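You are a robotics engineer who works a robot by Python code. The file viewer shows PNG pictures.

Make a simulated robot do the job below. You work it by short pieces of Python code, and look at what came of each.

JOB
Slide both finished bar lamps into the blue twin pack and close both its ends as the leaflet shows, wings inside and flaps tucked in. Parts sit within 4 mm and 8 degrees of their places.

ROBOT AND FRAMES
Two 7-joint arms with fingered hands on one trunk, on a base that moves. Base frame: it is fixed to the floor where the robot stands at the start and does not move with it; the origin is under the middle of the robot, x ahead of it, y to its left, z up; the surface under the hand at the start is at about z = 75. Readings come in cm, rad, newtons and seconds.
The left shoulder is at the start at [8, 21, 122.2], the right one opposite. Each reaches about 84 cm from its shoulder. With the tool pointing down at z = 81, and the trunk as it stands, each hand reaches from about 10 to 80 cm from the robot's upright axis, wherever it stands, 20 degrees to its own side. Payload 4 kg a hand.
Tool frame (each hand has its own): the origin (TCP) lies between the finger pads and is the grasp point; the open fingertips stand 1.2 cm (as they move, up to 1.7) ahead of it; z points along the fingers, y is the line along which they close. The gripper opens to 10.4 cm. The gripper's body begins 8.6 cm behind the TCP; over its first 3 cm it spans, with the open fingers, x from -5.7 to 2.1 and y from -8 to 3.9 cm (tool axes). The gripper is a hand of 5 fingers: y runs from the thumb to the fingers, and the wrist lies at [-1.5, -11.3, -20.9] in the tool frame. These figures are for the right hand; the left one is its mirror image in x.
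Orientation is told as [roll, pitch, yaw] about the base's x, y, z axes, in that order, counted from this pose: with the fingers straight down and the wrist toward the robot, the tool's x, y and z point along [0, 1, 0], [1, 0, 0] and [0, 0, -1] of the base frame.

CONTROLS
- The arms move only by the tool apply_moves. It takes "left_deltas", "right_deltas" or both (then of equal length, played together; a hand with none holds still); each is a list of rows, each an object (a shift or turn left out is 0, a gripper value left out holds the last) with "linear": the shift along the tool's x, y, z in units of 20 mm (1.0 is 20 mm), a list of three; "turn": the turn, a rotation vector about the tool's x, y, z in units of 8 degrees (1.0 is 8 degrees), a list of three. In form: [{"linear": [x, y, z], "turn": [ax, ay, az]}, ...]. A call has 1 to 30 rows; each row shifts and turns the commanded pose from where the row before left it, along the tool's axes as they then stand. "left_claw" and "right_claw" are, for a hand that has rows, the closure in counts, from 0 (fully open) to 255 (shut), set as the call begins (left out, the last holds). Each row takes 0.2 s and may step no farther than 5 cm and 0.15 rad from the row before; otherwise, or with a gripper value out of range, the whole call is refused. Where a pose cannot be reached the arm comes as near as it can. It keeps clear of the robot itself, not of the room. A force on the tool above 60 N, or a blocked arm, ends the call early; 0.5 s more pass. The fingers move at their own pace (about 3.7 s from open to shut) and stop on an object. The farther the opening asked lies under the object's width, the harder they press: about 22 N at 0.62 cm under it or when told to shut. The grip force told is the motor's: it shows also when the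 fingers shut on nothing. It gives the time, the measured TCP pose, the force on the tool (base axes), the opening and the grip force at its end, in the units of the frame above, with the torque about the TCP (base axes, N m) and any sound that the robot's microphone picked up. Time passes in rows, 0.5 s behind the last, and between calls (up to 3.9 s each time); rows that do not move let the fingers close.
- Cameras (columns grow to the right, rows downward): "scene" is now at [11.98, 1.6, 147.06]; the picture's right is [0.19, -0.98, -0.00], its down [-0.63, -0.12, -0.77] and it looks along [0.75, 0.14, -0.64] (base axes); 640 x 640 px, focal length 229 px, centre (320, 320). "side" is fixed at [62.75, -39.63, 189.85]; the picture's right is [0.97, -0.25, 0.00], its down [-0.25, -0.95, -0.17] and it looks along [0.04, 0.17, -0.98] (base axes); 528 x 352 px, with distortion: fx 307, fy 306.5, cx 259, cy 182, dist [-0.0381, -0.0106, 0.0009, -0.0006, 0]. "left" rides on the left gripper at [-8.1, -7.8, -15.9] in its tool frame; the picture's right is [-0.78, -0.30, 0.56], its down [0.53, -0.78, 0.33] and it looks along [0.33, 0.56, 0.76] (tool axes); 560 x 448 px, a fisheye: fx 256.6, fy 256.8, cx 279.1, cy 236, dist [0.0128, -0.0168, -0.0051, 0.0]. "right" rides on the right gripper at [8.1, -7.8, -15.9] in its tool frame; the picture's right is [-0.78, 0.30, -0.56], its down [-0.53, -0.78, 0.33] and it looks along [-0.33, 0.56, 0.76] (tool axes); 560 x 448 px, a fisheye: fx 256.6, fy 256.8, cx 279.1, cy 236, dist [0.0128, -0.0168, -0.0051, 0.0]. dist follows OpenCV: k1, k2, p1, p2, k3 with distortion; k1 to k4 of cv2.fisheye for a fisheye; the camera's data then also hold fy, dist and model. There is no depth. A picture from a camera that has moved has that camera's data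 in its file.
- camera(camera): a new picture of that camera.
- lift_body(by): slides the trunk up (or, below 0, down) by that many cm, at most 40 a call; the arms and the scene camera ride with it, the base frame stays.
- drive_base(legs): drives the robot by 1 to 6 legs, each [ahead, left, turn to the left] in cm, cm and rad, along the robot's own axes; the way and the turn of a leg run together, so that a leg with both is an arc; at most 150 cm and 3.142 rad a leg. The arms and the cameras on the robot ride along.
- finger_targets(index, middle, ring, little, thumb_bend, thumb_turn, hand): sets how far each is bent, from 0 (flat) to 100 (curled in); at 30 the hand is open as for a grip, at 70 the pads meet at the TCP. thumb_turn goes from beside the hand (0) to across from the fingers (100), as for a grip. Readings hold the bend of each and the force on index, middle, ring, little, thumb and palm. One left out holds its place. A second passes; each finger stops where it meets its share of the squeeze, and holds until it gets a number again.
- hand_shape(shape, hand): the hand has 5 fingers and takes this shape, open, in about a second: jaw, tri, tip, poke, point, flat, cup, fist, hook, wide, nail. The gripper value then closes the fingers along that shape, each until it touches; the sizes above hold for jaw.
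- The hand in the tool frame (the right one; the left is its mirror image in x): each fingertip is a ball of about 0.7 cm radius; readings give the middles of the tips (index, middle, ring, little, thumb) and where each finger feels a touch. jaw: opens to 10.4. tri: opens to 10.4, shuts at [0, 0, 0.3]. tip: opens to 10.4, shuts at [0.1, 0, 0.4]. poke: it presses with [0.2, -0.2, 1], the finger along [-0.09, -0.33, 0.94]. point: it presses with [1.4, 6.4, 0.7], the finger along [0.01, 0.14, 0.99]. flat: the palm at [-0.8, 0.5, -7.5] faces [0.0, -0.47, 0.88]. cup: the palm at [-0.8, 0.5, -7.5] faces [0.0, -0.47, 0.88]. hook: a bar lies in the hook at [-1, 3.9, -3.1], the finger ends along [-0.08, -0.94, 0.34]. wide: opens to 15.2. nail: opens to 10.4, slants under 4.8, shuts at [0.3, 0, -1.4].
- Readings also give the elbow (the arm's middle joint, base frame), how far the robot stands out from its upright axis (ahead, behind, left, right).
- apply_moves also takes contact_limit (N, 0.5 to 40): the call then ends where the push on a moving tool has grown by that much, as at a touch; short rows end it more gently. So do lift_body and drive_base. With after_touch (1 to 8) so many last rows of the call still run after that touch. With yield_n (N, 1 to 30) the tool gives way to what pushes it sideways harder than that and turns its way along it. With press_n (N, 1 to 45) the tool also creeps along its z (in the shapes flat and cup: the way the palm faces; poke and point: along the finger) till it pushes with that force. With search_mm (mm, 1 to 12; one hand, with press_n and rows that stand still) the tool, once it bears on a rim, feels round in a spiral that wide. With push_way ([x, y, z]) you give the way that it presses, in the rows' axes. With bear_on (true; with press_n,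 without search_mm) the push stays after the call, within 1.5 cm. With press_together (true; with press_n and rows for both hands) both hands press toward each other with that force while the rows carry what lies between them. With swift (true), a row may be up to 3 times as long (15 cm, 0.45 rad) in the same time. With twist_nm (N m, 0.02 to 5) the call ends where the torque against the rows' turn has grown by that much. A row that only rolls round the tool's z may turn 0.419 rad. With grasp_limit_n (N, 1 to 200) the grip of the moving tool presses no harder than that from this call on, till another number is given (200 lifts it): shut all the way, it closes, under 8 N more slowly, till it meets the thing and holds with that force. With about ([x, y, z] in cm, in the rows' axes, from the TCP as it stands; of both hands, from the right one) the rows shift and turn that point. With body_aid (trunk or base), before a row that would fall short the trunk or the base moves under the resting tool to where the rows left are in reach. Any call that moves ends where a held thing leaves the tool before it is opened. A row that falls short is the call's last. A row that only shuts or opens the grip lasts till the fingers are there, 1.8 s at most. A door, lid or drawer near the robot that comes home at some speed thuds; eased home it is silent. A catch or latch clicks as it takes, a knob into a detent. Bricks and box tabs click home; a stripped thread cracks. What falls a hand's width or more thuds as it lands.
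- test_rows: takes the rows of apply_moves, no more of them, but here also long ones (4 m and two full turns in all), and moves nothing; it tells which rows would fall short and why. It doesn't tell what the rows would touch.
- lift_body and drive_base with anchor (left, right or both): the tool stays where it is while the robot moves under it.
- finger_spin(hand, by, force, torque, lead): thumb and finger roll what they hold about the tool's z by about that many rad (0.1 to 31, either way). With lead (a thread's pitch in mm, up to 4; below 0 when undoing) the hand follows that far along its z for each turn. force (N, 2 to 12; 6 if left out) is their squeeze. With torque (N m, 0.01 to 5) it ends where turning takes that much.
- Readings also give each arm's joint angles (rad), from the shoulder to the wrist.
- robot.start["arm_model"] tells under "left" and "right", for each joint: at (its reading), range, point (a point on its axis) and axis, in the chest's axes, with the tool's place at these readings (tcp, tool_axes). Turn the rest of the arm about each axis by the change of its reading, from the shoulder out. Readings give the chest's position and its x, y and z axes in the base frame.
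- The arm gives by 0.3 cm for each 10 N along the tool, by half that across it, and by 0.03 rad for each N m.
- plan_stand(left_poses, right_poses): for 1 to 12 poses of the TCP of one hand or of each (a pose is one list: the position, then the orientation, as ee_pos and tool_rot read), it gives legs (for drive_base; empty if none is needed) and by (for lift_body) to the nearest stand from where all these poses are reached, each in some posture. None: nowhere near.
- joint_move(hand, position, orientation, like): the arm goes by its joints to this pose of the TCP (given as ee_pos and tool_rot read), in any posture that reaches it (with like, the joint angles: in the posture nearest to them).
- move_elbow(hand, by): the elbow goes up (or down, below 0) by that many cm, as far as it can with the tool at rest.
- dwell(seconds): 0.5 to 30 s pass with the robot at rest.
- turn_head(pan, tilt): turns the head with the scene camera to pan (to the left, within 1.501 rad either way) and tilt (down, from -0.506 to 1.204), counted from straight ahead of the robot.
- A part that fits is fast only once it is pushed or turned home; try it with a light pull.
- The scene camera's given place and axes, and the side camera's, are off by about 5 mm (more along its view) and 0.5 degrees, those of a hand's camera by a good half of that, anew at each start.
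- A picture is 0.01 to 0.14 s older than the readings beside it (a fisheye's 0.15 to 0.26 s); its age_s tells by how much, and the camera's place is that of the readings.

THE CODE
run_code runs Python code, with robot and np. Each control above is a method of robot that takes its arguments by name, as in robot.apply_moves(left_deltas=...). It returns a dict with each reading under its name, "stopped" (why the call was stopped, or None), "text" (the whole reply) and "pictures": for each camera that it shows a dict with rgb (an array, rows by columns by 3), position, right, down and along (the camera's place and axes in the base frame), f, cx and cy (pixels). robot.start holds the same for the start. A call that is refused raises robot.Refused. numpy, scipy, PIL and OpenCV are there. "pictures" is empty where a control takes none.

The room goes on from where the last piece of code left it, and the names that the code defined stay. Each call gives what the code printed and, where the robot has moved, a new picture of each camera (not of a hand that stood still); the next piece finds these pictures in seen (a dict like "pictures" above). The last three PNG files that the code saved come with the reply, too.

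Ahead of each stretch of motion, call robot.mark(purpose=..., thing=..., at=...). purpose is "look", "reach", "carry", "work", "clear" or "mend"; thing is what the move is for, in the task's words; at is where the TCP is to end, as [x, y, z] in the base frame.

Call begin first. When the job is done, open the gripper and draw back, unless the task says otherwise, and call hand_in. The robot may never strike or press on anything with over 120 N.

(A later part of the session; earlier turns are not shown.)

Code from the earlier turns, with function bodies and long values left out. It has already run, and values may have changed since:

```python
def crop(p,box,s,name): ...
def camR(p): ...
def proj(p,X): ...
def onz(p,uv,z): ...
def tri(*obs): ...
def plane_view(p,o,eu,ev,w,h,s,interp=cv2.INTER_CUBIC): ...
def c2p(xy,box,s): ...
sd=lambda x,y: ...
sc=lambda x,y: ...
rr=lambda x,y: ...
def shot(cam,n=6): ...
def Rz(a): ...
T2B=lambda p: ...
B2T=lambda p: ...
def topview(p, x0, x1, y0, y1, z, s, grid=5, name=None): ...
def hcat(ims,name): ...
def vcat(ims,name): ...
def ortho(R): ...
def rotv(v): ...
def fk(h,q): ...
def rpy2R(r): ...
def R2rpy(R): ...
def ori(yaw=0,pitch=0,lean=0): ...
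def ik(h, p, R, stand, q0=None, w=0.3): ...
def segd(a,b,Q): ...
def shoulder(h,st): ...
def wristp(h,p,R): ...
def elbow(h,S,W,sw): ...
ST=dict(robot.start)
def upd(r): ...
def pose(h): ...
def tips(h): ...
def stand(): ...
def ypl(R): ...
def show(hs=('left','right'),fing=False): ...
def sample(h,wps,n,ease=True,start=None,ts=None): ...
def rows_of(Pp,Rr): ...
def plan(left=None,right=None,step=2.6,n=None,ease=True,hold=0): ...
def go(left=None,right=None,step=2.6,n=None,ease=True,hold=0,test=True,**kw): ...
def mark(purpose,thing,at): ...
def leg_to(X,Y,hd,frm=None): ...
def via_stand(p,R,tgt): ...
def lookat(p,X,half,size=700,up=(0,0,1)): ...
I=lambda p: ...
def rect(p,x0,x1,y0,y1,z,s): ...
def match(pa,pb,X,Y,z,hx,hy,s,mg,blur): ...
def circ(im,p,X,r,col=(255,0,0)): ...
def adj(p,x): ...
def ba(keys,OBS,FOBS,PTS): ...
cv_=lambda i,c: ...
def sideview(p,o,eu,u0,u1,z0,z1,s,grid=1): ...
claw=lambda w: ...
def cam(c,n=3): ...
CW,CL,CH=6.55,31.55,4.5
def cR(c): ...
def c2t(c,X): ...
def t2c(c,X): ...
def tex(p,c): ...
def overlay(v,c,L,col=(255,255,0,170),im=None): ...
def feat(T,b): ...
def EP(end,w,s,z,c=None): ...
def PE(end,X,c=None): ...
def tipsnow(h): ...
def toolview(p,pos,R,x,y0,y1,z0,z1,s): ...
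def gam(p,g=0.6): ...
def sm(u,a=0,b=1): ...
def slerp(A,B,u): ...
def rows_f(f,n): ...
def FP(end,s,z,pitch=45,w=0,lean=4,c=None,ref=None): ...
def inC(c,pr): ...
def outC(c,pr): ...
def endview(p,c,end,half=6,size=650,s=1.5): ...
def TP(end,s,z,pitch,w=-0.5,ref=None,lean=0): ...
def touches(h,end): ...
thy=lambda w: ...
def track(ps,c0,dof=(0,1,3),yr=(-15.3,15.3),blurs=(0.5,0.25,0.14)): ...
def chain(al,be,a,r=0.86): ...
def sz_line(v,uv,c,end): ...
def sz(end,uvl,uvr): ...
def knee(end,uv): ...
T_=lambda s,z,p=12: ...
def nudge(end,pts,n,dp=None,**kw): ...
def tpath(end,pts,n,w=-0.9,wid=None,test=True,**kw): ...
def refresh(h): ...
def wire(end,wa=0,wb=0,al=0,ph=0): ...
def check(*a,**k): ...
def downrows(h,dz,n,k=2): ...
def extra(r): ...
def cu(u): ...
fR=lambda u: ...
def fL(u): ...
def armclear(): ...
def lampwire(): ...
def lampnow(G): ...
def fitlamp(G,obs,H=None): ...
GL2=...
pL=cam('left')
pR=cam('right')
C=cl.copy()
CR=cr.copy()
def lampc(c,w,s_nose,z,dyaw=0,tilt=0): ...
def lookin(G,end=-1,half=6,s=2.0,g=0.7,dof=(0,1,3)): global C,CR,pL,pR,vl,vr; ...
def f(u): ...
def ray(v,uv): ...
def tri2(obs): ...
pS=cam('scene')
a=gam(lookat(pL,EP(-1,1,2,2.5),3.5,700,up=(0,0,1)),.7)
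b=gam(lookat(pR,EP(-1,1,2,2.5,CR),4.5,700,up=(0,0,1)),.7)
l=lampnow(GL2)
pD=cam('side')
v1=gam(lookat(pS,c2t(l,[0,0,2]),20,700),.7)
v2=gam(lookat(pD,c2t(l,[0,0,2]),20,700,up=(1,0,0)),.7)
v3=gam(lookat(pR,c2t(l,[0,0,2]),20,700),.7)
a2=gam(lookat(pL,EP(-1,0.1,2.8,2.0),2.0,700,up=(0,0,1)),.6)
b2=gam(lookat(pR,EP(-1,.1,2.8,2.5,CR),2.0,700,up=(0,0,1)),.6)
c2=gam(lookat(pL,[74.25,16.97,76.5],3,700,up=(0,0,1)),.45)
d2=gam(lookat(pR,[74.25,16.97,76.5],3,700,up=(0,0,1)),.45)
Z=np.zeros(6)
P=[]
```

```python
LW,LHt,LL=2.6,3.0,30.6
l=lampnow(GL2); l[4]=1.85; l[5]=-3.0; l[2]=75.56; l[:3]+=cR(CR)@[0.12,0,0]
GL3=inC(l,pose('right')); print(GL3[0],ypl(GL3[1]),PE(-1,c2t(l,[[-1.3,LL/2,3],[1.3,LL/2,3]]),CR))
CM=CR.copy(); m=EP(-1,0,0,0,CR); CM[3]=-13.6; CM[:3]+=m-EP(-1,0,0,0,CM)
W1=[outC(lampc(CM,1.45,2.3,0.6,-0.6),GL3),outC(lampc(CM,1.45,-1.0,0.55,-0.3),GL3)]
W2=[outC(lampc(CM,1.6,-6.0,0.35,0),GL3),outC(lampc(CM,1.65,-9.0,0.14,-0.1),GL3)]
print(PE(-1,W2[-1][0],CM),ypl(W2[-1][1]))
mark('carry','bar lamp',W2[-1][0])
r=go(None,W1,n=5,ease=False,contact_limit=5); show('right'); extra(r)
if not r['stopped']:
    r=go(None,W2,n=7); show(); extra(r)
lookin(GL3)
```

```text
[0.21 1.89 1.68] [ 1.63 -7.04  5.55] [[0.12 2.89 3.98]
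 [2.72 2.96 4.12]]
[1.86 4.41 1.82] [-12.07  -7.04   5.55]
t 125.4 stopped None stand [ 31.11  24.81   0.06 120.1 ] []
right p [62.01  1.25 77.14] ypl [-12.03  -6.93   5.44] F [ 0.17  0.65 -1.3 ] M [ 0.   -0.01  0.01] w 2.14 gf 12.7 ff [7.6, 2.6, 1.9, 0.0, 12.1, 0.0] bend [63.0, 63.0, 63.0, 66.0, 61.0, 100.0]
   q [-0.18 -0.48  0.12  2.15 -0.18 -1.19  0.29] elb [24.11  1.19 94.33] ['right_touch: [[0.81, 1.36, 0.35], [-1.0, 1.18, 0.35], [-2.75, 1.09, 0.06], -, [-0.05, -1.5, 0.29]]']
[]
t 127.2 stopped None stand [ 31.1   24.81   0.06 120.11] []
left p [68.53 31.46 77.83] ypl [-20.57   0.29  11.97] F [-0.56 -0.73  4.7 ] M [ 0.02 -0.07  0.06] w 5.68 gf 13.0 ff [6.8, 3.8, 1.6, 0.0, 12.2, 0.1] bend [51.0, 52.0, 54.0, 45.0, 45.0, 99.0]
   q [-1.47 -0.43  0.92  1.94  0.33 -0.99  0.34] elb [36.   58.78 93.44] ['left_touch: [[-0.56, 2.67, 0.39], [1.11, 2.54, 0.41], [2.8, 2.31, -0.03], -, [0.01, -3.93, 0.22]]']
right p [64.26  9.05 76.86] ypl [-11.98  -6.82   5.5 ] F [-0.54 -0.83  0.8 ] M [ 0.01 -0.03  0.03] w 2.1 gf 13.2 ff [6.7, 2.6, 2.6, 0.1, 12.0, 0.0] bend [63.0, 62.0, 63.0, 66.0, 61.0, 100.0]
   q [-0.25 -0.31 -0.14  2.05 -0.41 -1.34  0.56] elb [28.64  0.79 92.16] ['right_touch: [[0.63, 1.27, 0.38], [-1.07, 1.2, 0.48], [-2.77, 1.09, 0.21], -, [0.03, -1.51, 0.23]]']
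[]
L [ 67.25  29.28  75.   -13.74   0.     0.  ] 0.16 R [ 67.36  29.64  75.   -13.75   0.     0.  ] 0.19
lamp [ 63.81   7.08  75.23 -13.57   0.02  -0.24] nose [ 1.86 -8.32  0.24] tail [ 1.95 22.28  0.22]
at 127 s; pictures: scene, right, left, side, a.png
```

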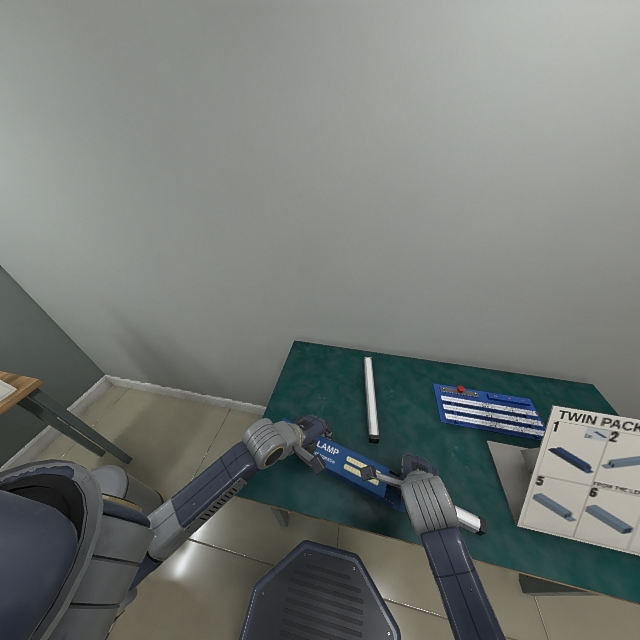

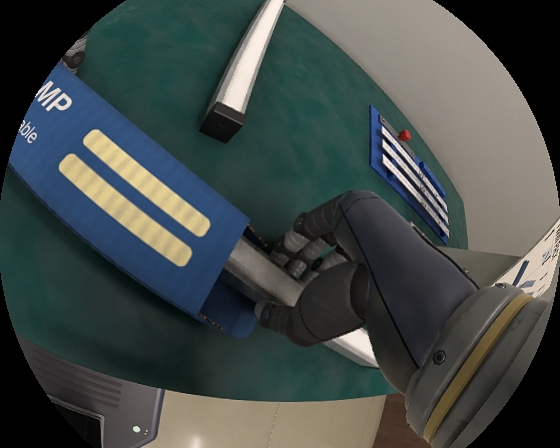

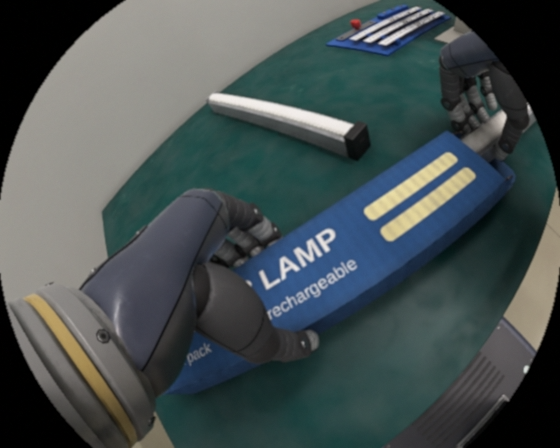

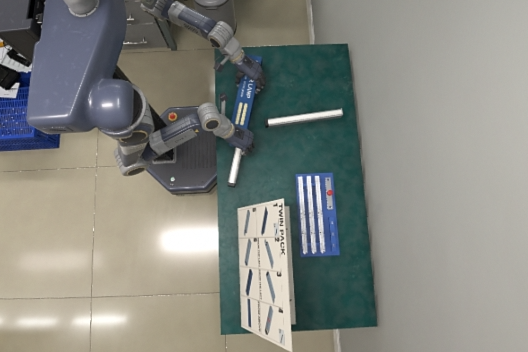

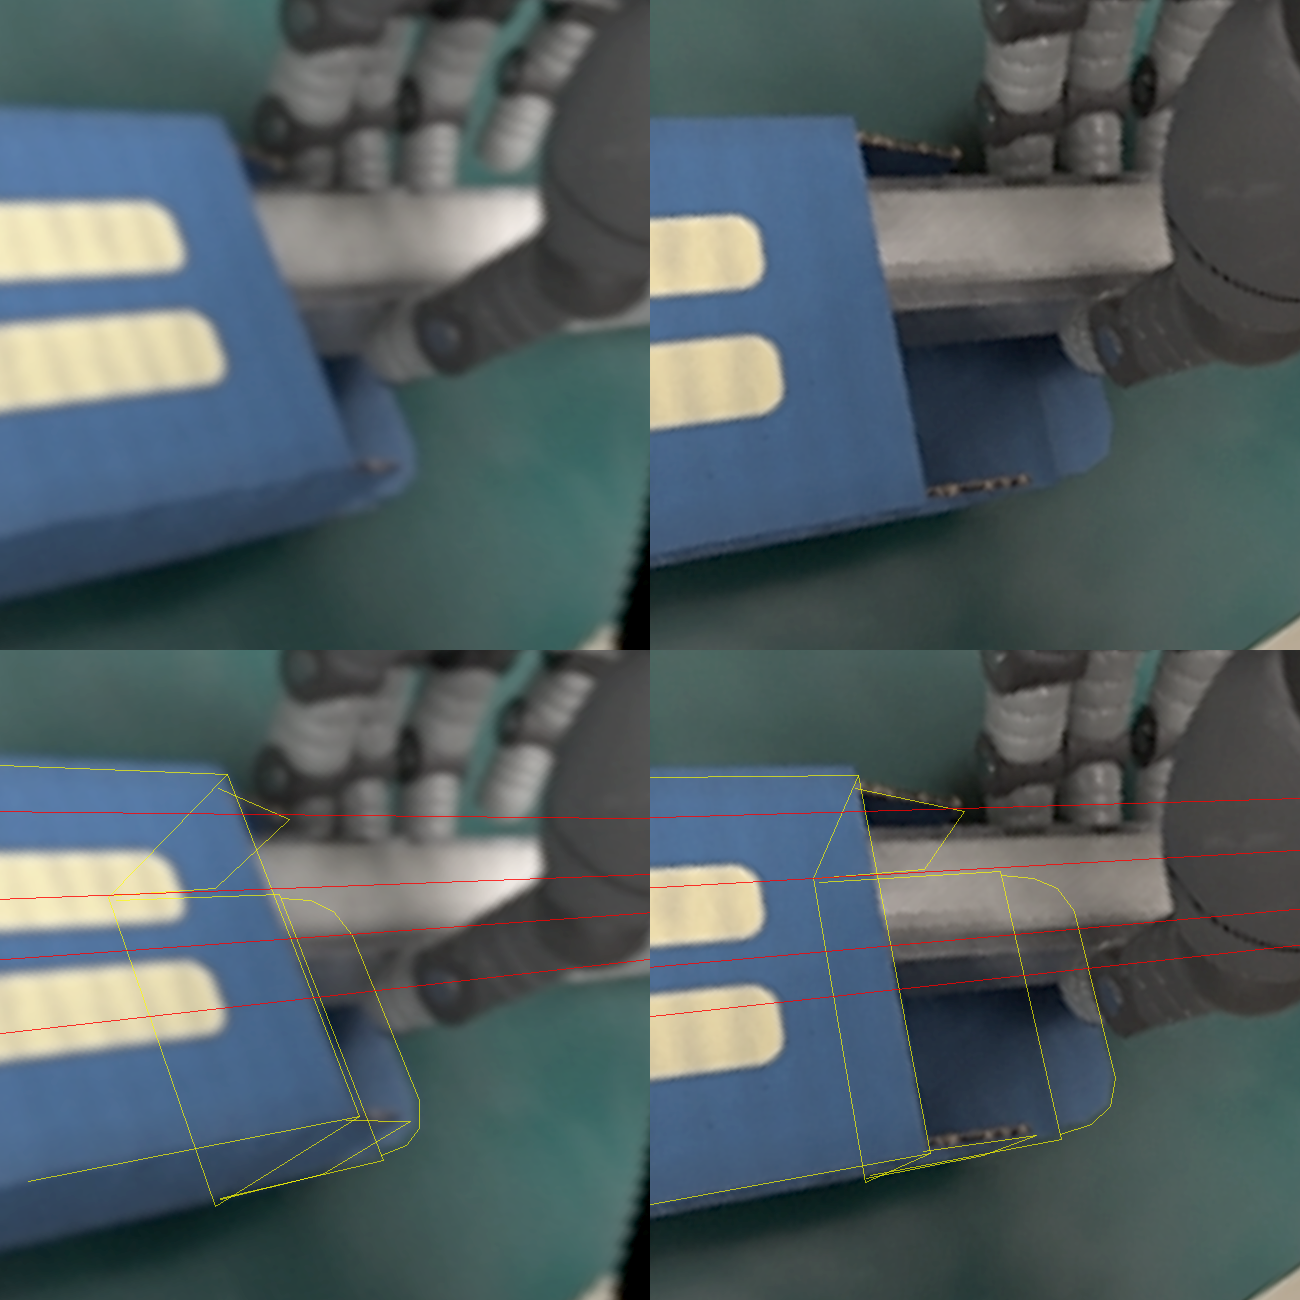

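```python
CM=np.array([67.2,29.3,75,-13.65,0,0.])
p,R=pose('right'); q=PE(-1,p,CM); print(q)
RP=ori(CM[3],-3,-12)
mark('reach','bar lamp',EP(-1,0.5,24.6,2.3,CM))
def f(u): return EP(-1,q[0],q[1]+4.0*sm(u,0.35,1.3)/sm(1,0.35,1.3),q[2]+3.2*sm(u,0.35,1),CM),R
r=upd(robot.apply_moves(right_deltas=rows_f(f,5),right_claw=claw(4.0))); show('right'); extra(r)
if not r['stopped']:
    r=go(None,[(EP(-1,1.0,19,5.4,CM),slerp(R,RP,0.7)),(EP(-1,0.6,24.3,4.7,CM),RP),(EP(-1,0.5,24.7,2.3,CM),RP)],n=9,right_claw=255,grasp_limit_n=13); show('right',True); extra(r)
refresh('right'); pR=cam('right'); pS=cam('scene')
l=lampc(CM,1.65,-8.7,0.1)
v1=gam(lookat(pR,EP(-1,1.5,14,2,CM),16,700,up=(1,0,1)),.7); v2=gam(lookat(pS,EP(-1,1.5,10,2,CM),18,700),.7)
hcat([overlay(v,CM,wire(-1),im=overlay(v,l,lampwire(),(255,0,0,200))) for v in(v1,v2)],'a.png')
```

```text
[2.14 4.73 1.92]
t 129.5 stopped None stand [ 31.11  24.81   0.06 120.11] []
right p [63.28  5.19 80.08] ypl [-11.92  -6.93   5.44] F [ 0.26 -0.25  0.1 ] M [ 0.01 -0.01 -0.01] w 4.01 gf 0.1 ff [0.0, 0.0, 0.1, 0.1, 0.0, 0.1] bend [55.0, 55.0, 55.0, 55.0, 55.0, 100.0]
   q [-0.2  -0.37 -0.03  2.19 -0.3  -1.38  0.39] elb [27.01  1.27 92.91] []
[]
t 131.8 stopped None stand [ 31.11  24.81   0.06 120.12] []
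right p [ 57.98 -10.15  77.37] ypl [-14.04  -3.32 -11.69] F [ 0.56 -0.7   1.1 ] M [ 0.01  0.02 -0.02] w 0.0 gf 2.9 ff [0.0, 0.1, 0.0, 0.1, 0.1, 0.0] bend [70.0, 71.0, 71.0, 71.0, 70.0, 100.0]
   q [-0.05 -0.55  0.8   2.01  0.8  -1.14 -0.41] elb [22.52  4.52 94.81] []
   tips tool [[0.54, 0.64, 0.38], [-1.02, 0.27, 0.35], [-2.86, 0.35, 0.03], [-4.3, 0.43, -1.25], [-0.06, -0.37, 0.33]]
   tips T [[58.74, -9.71, 77.07], [57.99, -11.11, 76.81], [57.61, -12.94, 76.74], [57.34, -14.59, 77.7], [57.61, -10.05, 77.06]]
[]
at 132 s; pictures: scene, right, side, a.png
```

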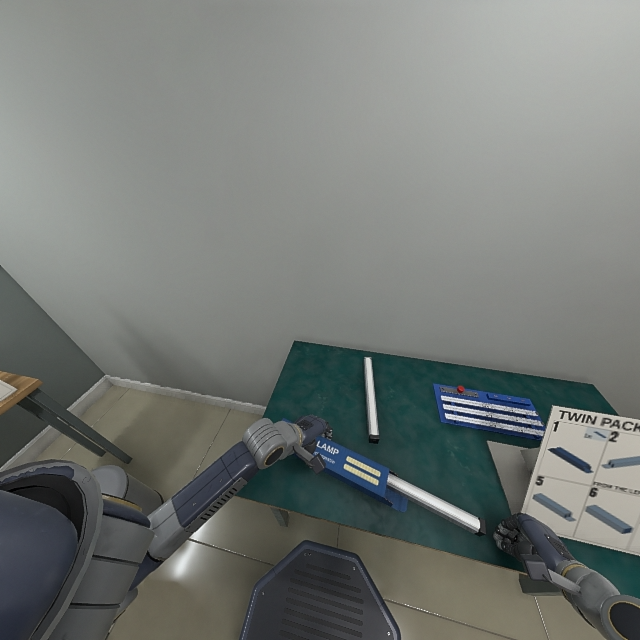

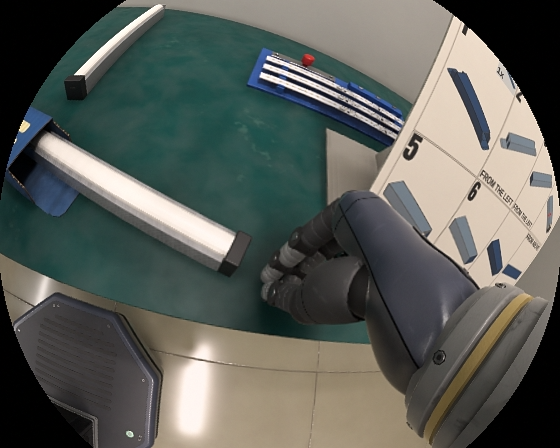

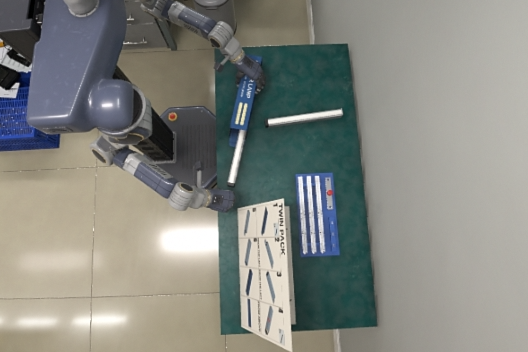

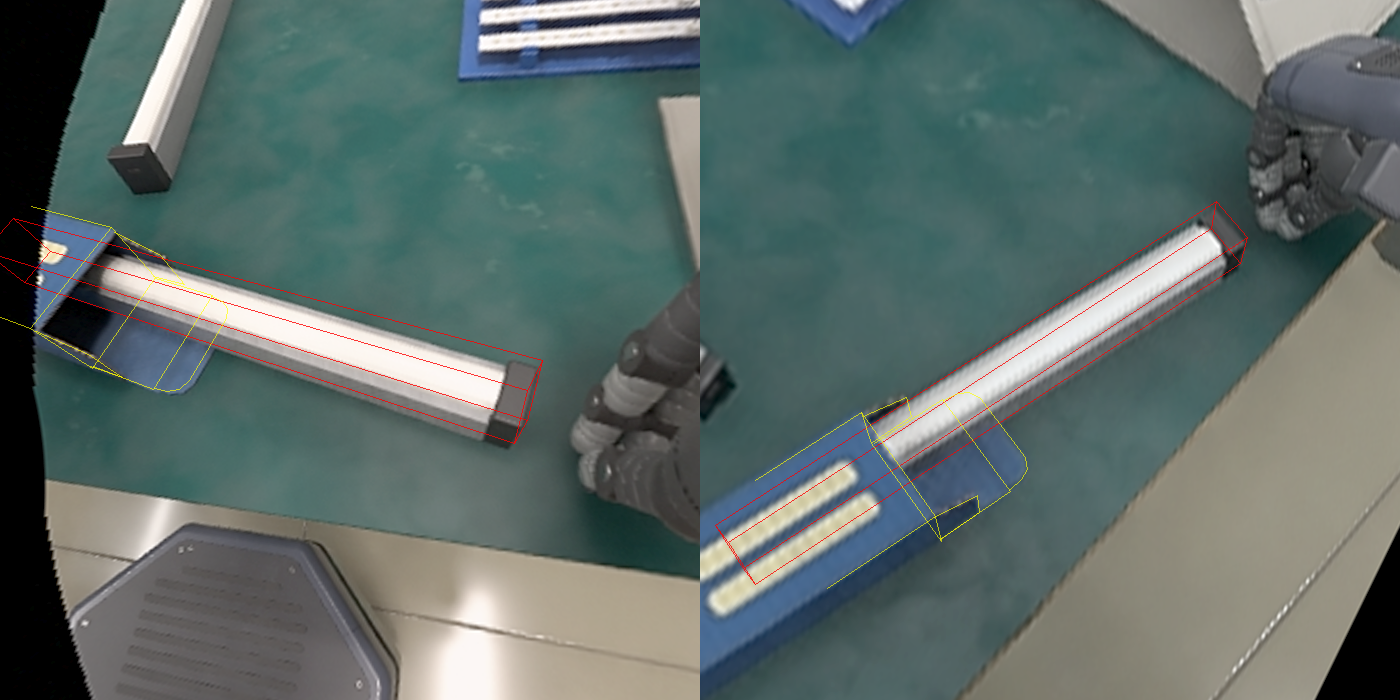

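```python
mark('work','bar lamp',EP(-1,0.8,3.9,2.3,CM))
r=go(None,[(EP(-1,0.55,22.5,2.3,CM),RP),(EP(-1,0.8,3.9,2.3,CM),RP)],n=16); show(fing=True); extra(r)
CR=CM.copy(); lookin(None); print(PE(-1,tips('right'),CR).round(2).tolist())
pS=cam('scene'); pD=cam('side')
hcat([topview(pS,55,112,-10,50,78,11),topview(pR,55,112,-10,50,78,11)],'b.png')
```

```text
t 135.3 stopped None stand [ 31.11  24.81   0.06 120.12] []
left p [68.62 31.5  77.75] ypl [-20.57   0.23  12.09] F [0.05 0.73 3.  ] M [ 0.07 -0.01  0.01] w 5.92 gf 13.4 ff [6.4, 3.9, 1.6, 0.1, 11.8, 0.0] bend [51.0, 52.0, 54.0, 45.0, 44.0, 99.0]
   q [-1.47 -0.42  0.92  1.94  0.33 -0.99  0.34] elb [36.   58.78 93.44] ['left_touch: [[-0.7, 2.76, 0.31], [1.04, 2.49, 0.48], [2.67, 2.28, 0.03], -, [0.08, -3.84, 0.36]]']
   tips tool [[-0.58, 3.27, 0.45], [1.1, 2.98, 0.42], [2.66, 2.86, 0.04], [4.34, 4.16, -1.17], [-0.01, -4.37, 0.33]]
   tips T [[71.45, 29.73, 77.44], [71.76, 31.37, 77.12], [72.21, 32.92, 77.17], [74.09, 34.24, 78.0], [64.5, 32.96, 77.41]]
right p [63.26 10.27 77.39] ypl [-13.69  -2.81 -11.8 ] F [ 0.2   0.04 -0.2 ] M [-0.02 -0.    0.  ] w 0.0 gf 2.7 ff [0.0, 0.0, 0.0, 0.0, 0.0, 0.0] bend [70.0, 71.0, 71.0, 71.0, 70.0, 100.0]
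   q [ 0.13 -0.55 -0.23  2.13 -0.13 -0.96  0.38] elb [21.96  5.38 95.43] []
   tips tool [[0.58, 0.68, 0.35], [-1.02, 0.27, 0.35], [-2.86, 0.35, 0.03], [-4.3, 0.43, -1.25], [-0.06, -0.37, 0.33]]
   tips T [[64.06, 10.73, 77.13], [63.28, 9.31, 76.83], [62.91, 7.48, 76.76], [62.64, 5.83, 77.71], [62.89, 10.37, 77.07]]
[]
L [ 67.18  29.24  75.   -13.71   0.     0.  ] 0.16 R [ 67.17  29.08  75.   -13.92   0.     0.  ] 0.18
[[1.58, 2.88, 2.1], [1.16, 4.45, 1.79], [1.25, 6.32, 1.72], [1.39, 7.99, 2.68], [0.53, 3.52, 2.04]]
at 141 s; pictures: scene, right, side, a.png, b.png
```

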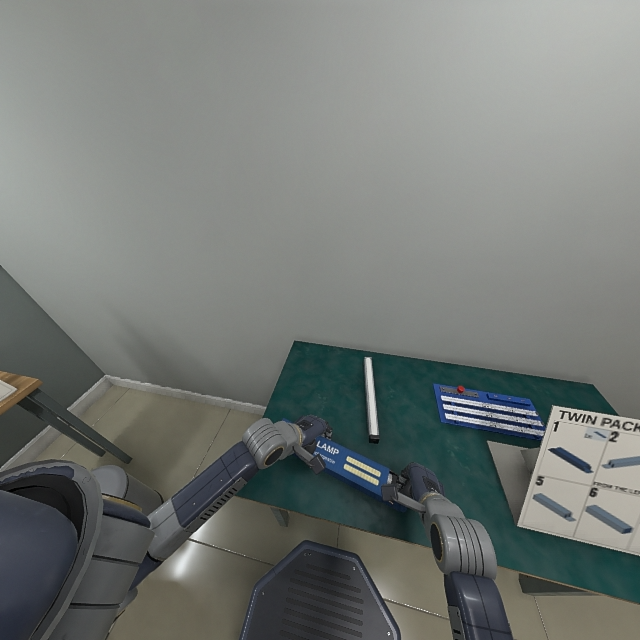

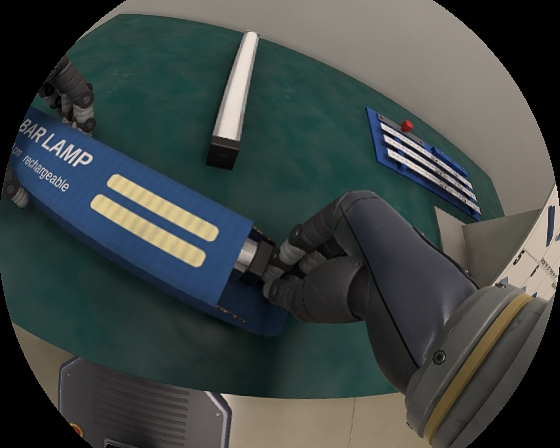

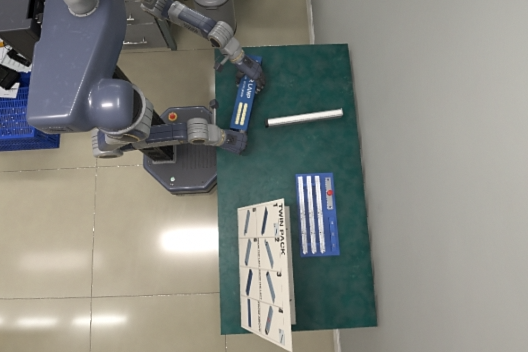

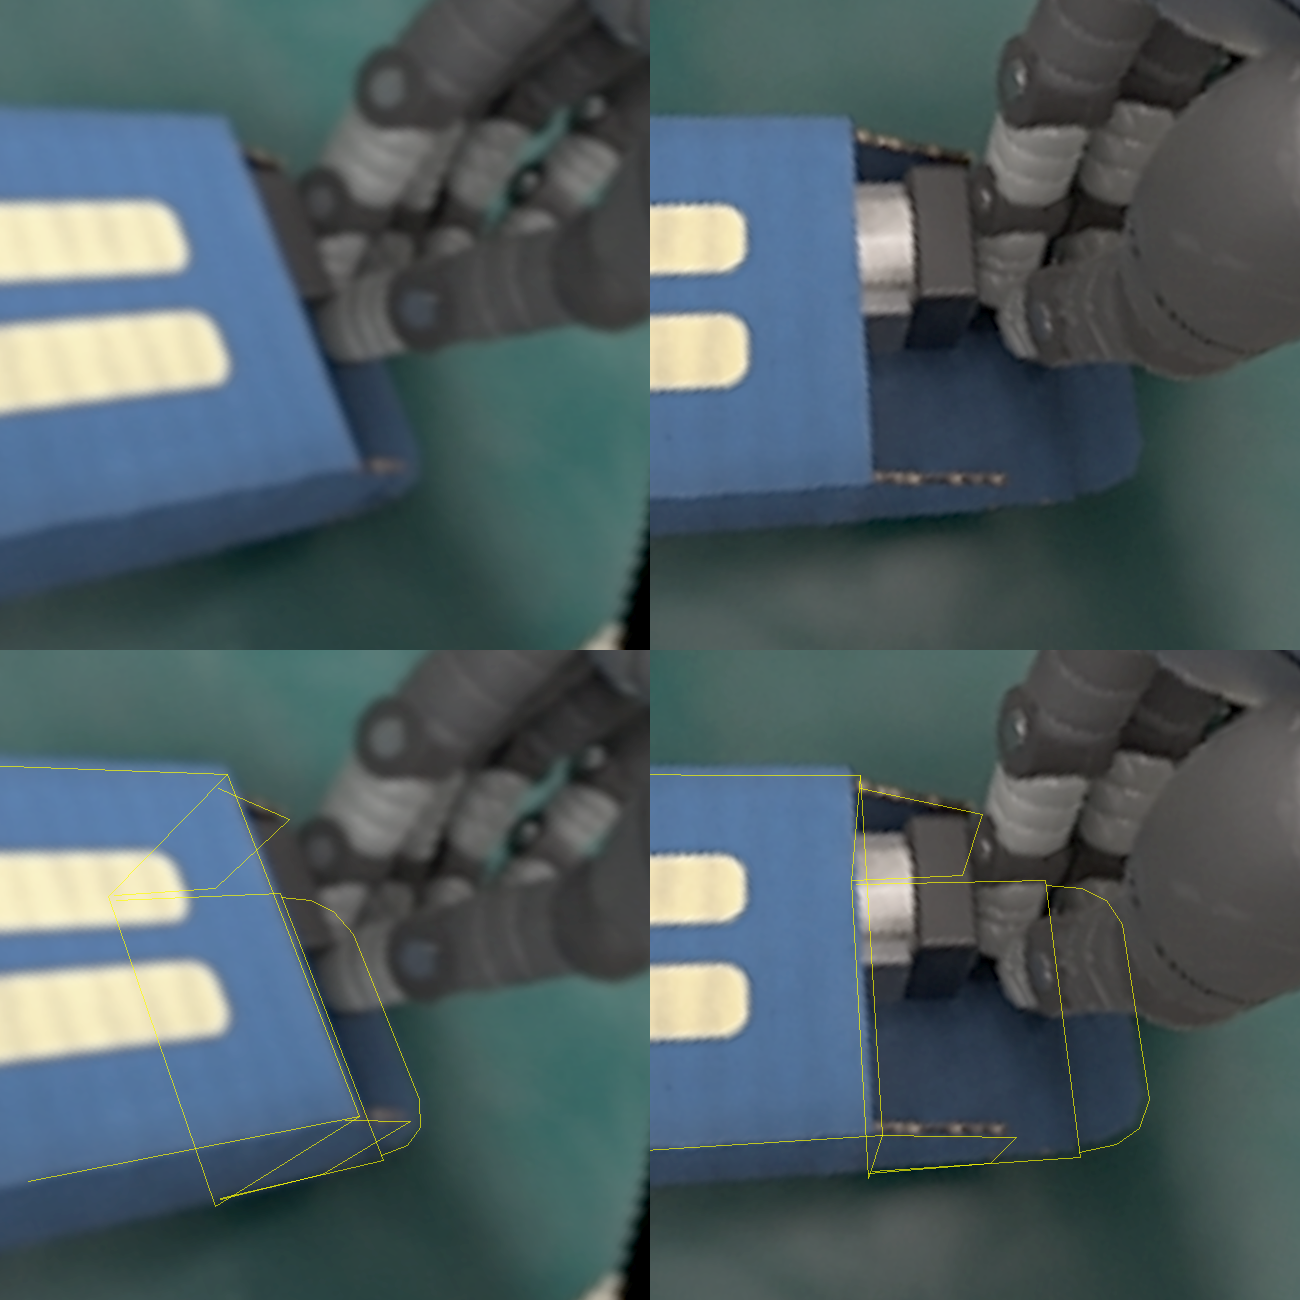

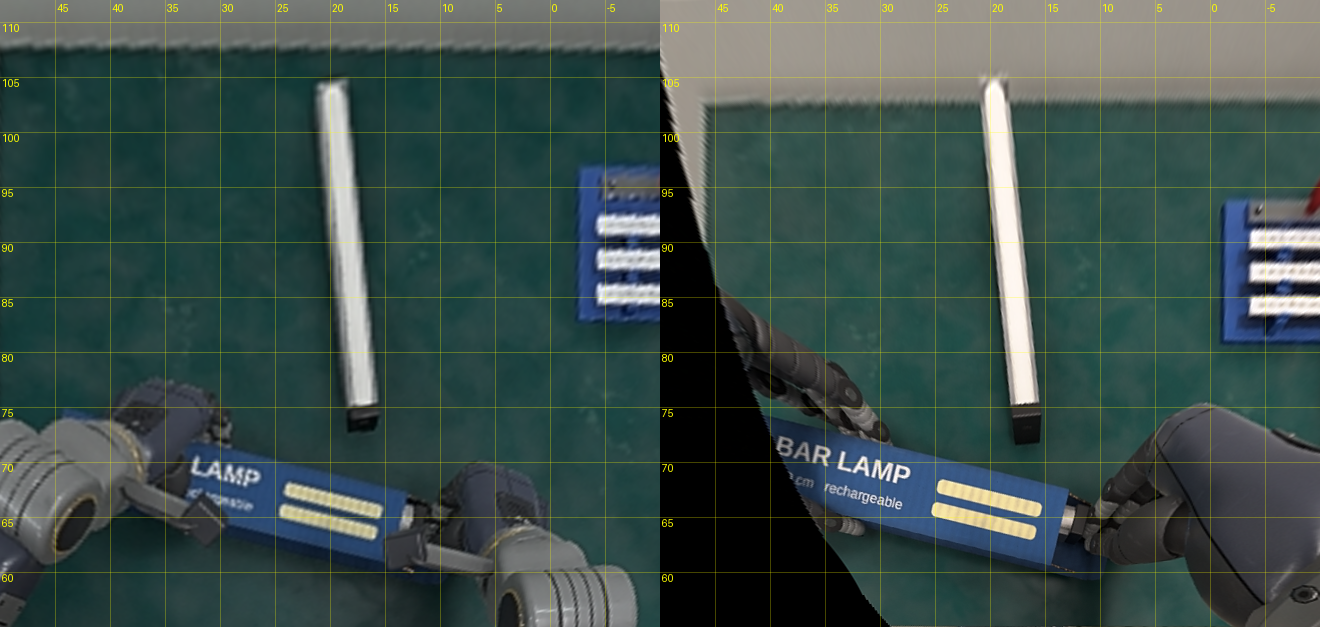

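```python
L2=np.array([89.4,18.35,75,-84.35,0,0.])
RG=ori(L2[3]+1.8,-3,-6); PG=c2t(L2,[0.15,0.8,1.75])
q,e,pts,m=ik('right',PG,RG,stand(),np.array(ST['right_joint angles'])); print(q,e,m,pts.round(1))
p,R=pose('right'); q0=PE(-1,p,CM)
W=[(EP(-1,q0[0],q0[1]+1.0,3.8,CM),R),(EP(-1,4,4.5,9,CM),slerp(R,RG,0.12)),(PG+[-3,-1,8],slerp(R,RG,0.93)),(PG+[0,0,4.5],RG)]
print(robot.test_rows(**plan(None,W+[(PG,RG)],n=22))['text'])
mark('reach','bar lamp',PG)
r=go(None,W[:1],n=2,ease=False)
r=go(None,W[1:],n=14,right_claw=claw(5.2),grasp_limit_n=15); show(); extra(r)
refresh('right'); pR=cam('right'); pS=cam('scene'); pL=cam('left')
vs=[gam(lookat(p_,c2t(L2,[0,0,2]),h_,650,up=(0,-1,0.3)),.7) for p_,h_ in((pR,24),(pS,18))]
hcat([overlay(v,L2,lampwire(),(255,0,0,200)) for v in vs],'a.png')
```

```text
[-0.43  0.88 -0.17  0.57 -0.44 -1.61  2.03] 0.03559411357204654 0.40157420672257627 [[ 39.2   3.8 127.2]
 [ 39.2   3.8 120.1]
 [ 45.5   6.7 114.5]
 [ 59.3  12.7  99.7]
 [ 67.7  17.8 100.5]
 [ 85.2  27.9  98. ]
 [ 86.3  24.1  92.2]]
every row is in reach
right fingertips at the last pose, as now bent (base frame): [[92.6, -1.1, 76.4], [90.9, -0.6, 76.3], [89.2, -0.6, 76.5], [87.5, -0.6, 77.5], [92.0, -0.1, 76.5]]
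t 147.4 stopped None stand [ 31.11  24.81   0.06 120.14] []
left p [68.65 31.5  77.75] ypl [-20.45   0.23  12.03] F [ 0.09 -0.9   3.  ] M [ 0.02 -0.03  0.05] w 5.78 gf 13.0 ff [6.3, 3.4, 1.7, 0.0, 11.6, 0.0] bend [51.0, 52.0, 54.0, 45.0, 45.0, 99.0]
   q [-1.47 -0.43  0.91  1.94  0.33 -0.99  0.35] elb [36.12 58.75 93.35] ['left_touch: [[-0.7, 2.76, 0.36], [1.04, 2.52, 0.38], [2.65, 2.34, 0.08], -, [0.06, -3.89, 0.27]]']
right p [90.26 18.05 81.6 ] ypl [-82.45  -3.21  -6.02] F [ 0.32  0.89 -0.2 ] M [-0.02  0.01 -0.04] w 5.08 gf 0.1 ff [0.1, 0.1, 0.0, 0.0, 0.0, 0.1] bend [50.0, 50.0, 50.0, 50.0, 50.0, 100.0]
   q [-0.34  0.9  -0.36  0.75 -0.3  -1.77  1.99] elb [60.66 10.59 99.91] []
[]
at 147 s; pictures: scene, right, side, a.png
```

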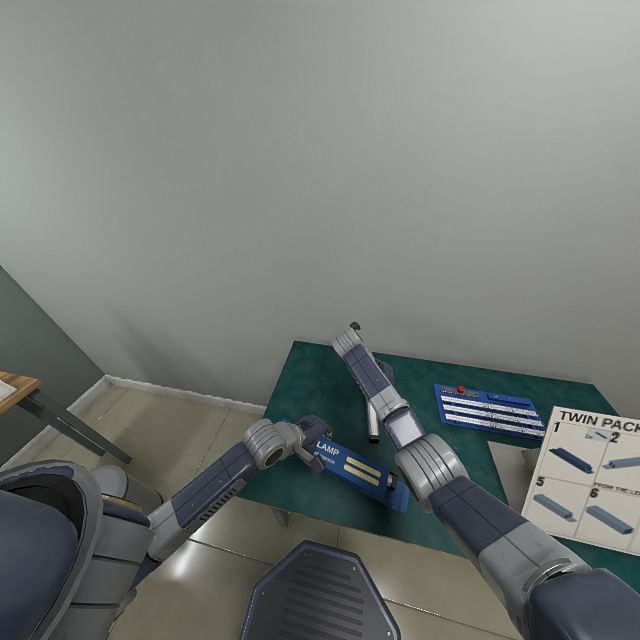

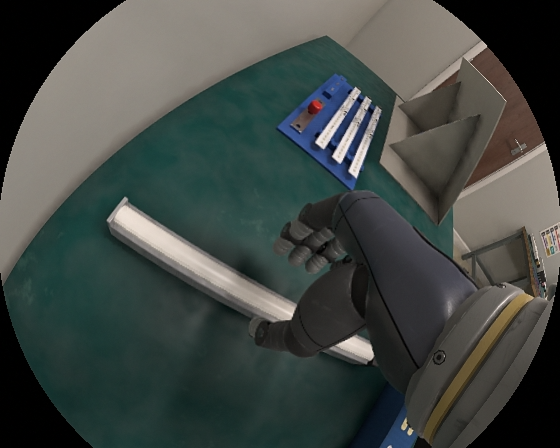

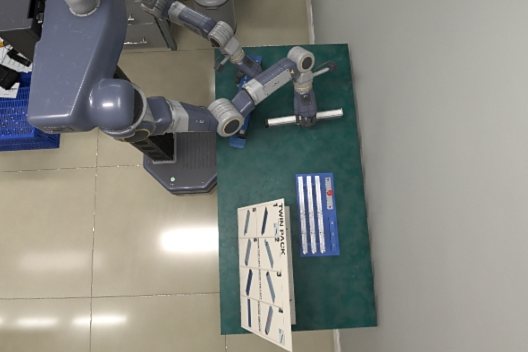

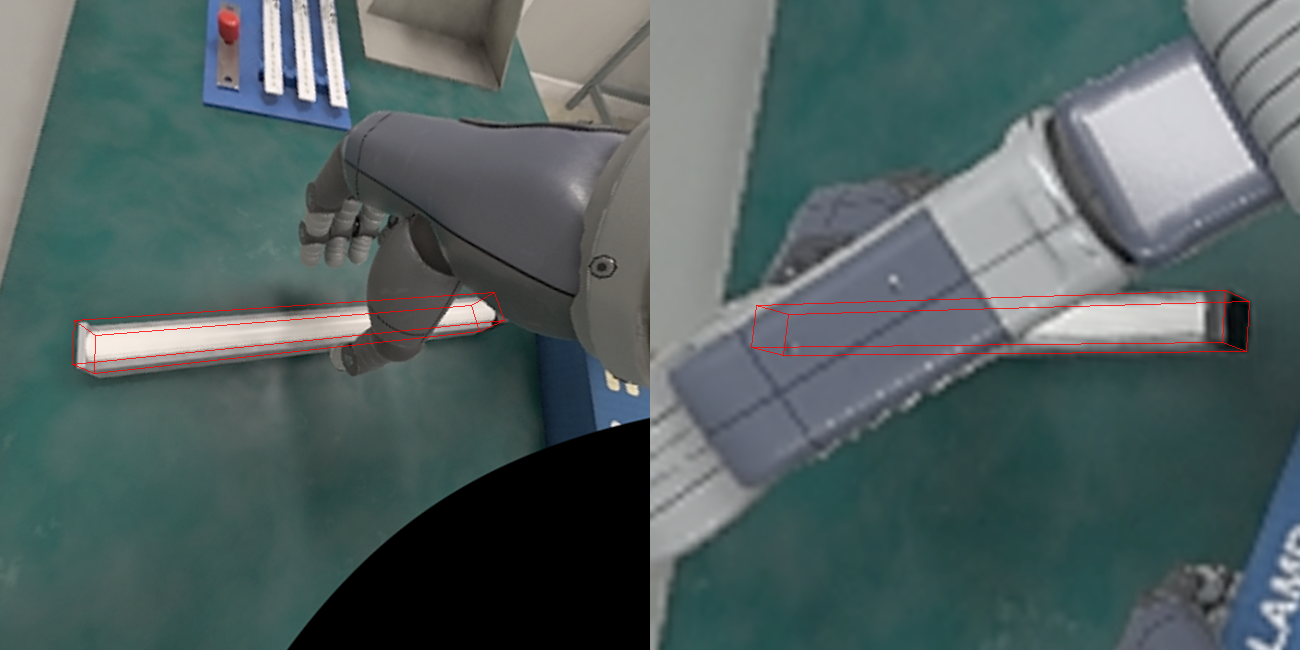

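```python
L2[1]+=0.15; PG=c2t(L2,[0.15,0.8,1.68]); RG=ori(L2[3]+1.8,-4,-4)
try: r=go(None,[(PG,RG)],n=4)
except RuntimeError as e:
    print(e); RG=ori(L2[3]+1.8,-3,-6); r=go(None,[(PG,RG)],n=4)
show('right'); extra(r)
if not r['stopped']:
    r=upd(robot.apply_moves(right_deltas=[{'linear':[0,0,0]}],right_claw=255,grasp_limit_n=15)); show('right',True); extra(r)
refresh('right'); pR=cam('right'); pL=cam('left')
vs=[gam(lookat(pR,c2t(L2,[0,0,2]),28,650,up=(0,-1,0.3)),.7),gam(lookat(pL,c2t(L2,[0,-2,2]),16,650),.7)]
hcat([overlay(v,L2,lampwire(),(255,0,0,200)) for v in vs],'a.png')
```

```text
t 148.7 stopped None stand [ 31.11  24.81   0.06 120.15] []
right p [90.51 18.47 76.46] ypl [-82.56  -3.95  -4.24] F [0.49 0.1  0.3 ] M [-0.09 -0.03  0.  ] w 5.12 gf 0.0 ff [0.0, 0.7, 0.0, 0.0, 0.0, 0.0] bend [50.0, 50.0, 50.0, 50.0, 50.0, 100.0]
   q [-0.38  0.93 -0.34  0.52 -0.28 -1.62  2.05] elb [ 60.94  11.81 100.72] ['right_touch: [-, [-1.65, 3.1, 1.18], -, -, -]']
[]
t 150.6 stopped None stand [ 31.11  24.81   0.06 120.14] []
right p [90.49 18.38 76.59] ypl [-82.33  -3.9   -4.01] F [0.8  0.07 0.3 ] M [-0.    0.01  0.1 ] w 2.12 gf 15.4 ff [7.3, 3.5, 2.2, 1.0, 14.3, 0.0] bend [63.0, 63.0, 64.0, 66.0, 59.0, 100.0]
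   q [-0.38  0.93 -0.34  0.52 -0.28 -1.61  2.05] elb [ 60.94  11.81 100.72] ['right_touch: [[0.55, 1.19, 0.4], [-1.05, 1.08, 0.42], [-2.67, 1.0, 0.12], [-4.28, 0.91, -1.17], [0.05, -1.58, 0.2]]']
   tips tool [[0.58, 1.65, 0.38], [-1.06, 1.65, 0.32], [-2.78, 1.48, 0.01], [-4.28, 1.38, -1.23], [0.06, -2.13, 0.27]]
   tips T [[91.31, 16.85, 76.14], [89.68, 16.64, 76.09], [87.94, 16.56, 76.29], [86.37, 16.37, 77.42], [90.29, 20.52, 76.47]]
[]
at 151 s; pictures: scene, right, side, a.png
```

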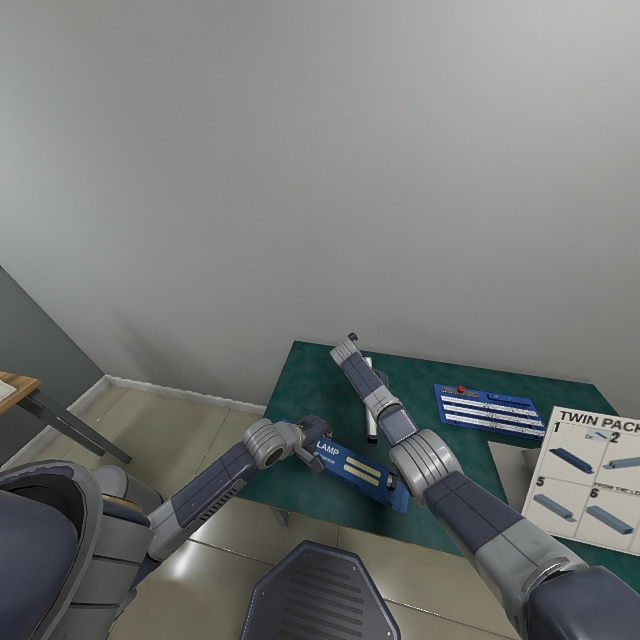

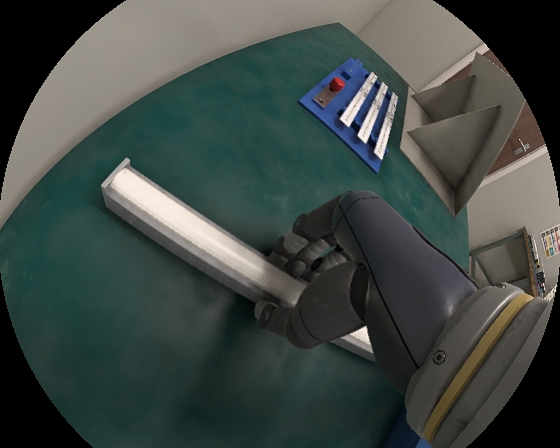

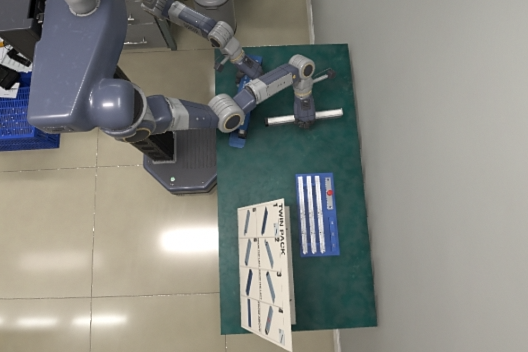

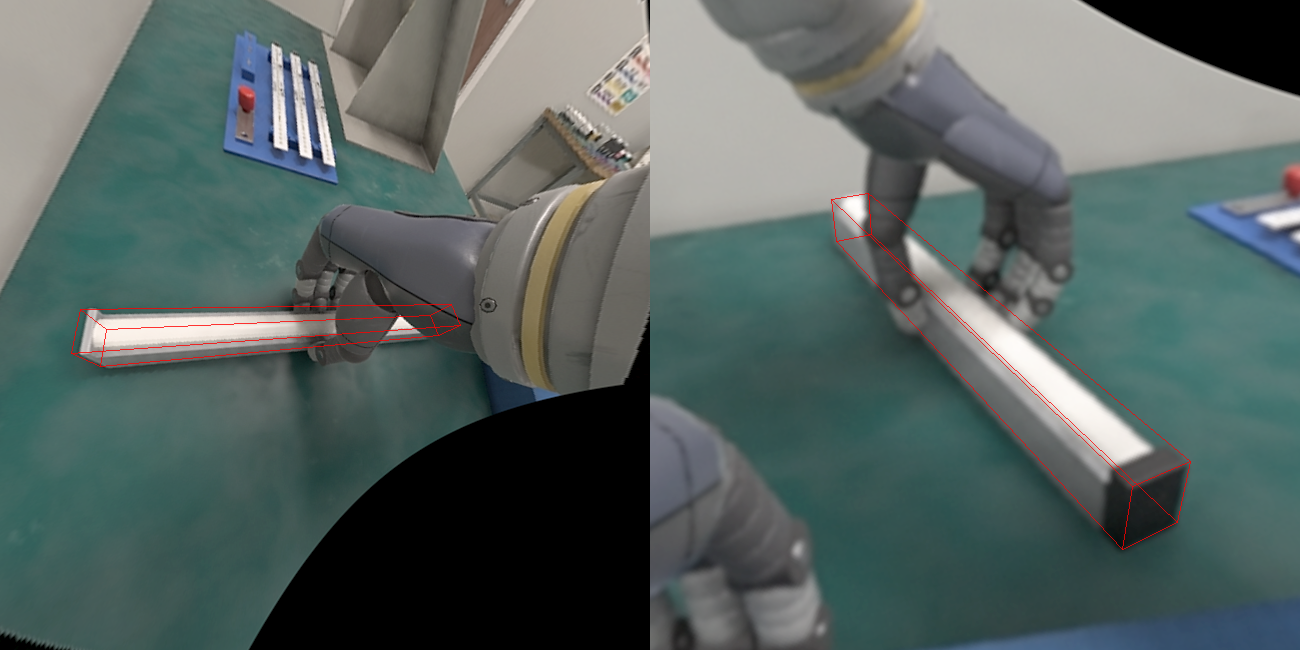

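```python
l=L2.copy(); l[:3]=c2t(L2,[0,-0.15,0]); G4=inC(l,pose('right')); print(G4[0],ypl(G4[1])); pR0=pR
Ls=[np.r_[l[:3]+[-0.8,-0.3,3.0],l[3]+1,0,0],np.array([80,12,82.5,-64,0,0]),np.array([68,3.5,82.5,-38,0,0]),lampc(CM,-1.0,3.4,6.0,-1),lampc(CM,-1.45,3.6,3.2),lampc(CM,-1.45,3.5,0.9)]
W=[outC(x,G4) for x in Ls]
Pp,Rr=sample('right',W,22)
for p,R in zip(Pp[::2],Rr[::2]):
    Rl=R@G4[1].T; o=p-Rl@G4[0]; print((o+Rl@[0,15.3,0]).round(1),(o+Rl@[1.3,-15.3,0]).round(1),PE(-1,o+Rl@[0,15.3,0],CM).round(1))
mark('carry','bar lamp',W[-1][0])
r=go(None,W,n=22); show(); extra(r)
lookin(G4)
```

```text
[0.29 1.03 1.52] [ 1.98 -3.94 -4.05]
[104.5  20.   75. ] [74.2 15.7 75. ] [ 38.4 -15.5   0. ]
[103.8  20.   77.7] [73.5 15.2 77.7] [ 37.8 -15.4   2.7]
[101.7  20.3  79.9] [72.1 12.6 79.9] [ 35.7 -15.2   4.9]
[97.6 19.5 81.9] [69.2  8.  81.9] [ 31.8 -13.4   6.9]
[92.6 18.5 82.5] [66.2  3.  82.5] [ 27.2 -11.3   7.5]
[87.  17.6 82.5] [63.4 -2.  82.5] [22.  -9.1  7.5]
[80.9 16.4 82.5] [60.9 -6.8 82.5] [16.4 -6.5  7.5]
[74.6 14.7 82.5] [ 58.6 -11.4  82.5] [10.6 -3.3  7.5]
[67.8 12.2 82. ] [ 56.2 -16.1  82. ] [4.6 0.6 7. ]
[62.9 10.9 81.3] [ 55.3 -18.8  81.3] [0.1 3.2 6.3]
[61.3 10.8 78.6] [ 55.2 -19.2  78.6] [-1.4  3.6  3.6]
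[61.2 10.9 75.9] [ 55.3 -19.1  75.9] [-1.5  3.5  0.9]
t 155.5 stopped None stand [ 31.11  24.81   0.06 120.04] []
left p [68.63 31.5  77.76] ypl [-20.57   0.29  12.03] F [0.74 0.87 3.9 ] M [0.02 0.   0.03] w 5.88 gf 13.1 ff [6.2, 3.5, 1.7, 0.0, 11.3, 0.1] bend [51.0, 52.0, 54.0, 45.0, 44.0, 99.0]
   q [-1.47 -0.42  0.92  1.94  0.34 -0.99  0.34] elb [36.16 59.04 93.01] ['left_touch: [[-0.7, 2.71, 0.49], [0.94, 2.51, 0.41], [2.69, 2.3, 0.03], -, [0.06, -3.94, 0.33]]']
right p [58.11 -2.74 77.27] ypl [-12.03  -3.72  -4.07] F [ 0.4  1.  -1.4] M [ 0.03 -0.01 -0.04] w 1.91 gf 15.7 ff [7.9, 3.2, 1.9, 1.2, 14.1, 0.0] bend [63.0, 63.0, 64.0, 67.0, 60.0, 100.0]
   q [ 0.3  -0.64  0.2   2.19  0.35 -1.02 -0.29] elb [20.8  10.01 97.22] ['right_touch: [[0.53, 1.15, 0.43], [-1.04, 1.12, 0.47], [-2.72, 0.98, 0.14], [-4.24, 0.82, -1.24], [0.01, -1.58, 0.25]]']
[]
L [ 67.19  29.25  75.   -13.92   0.     0.  ] 0.16 R [ 67.18  29.09  75.   -13.96   0.     0.  ] 0.15
lamp [ 57.83  -3.65  75.87 -14.03   0.    -0.03] nose [-1.16  2.95  0.87] tail [-1.19 33.55  0.87]
at 155 s; pictures: scene, right, side, a.png
```

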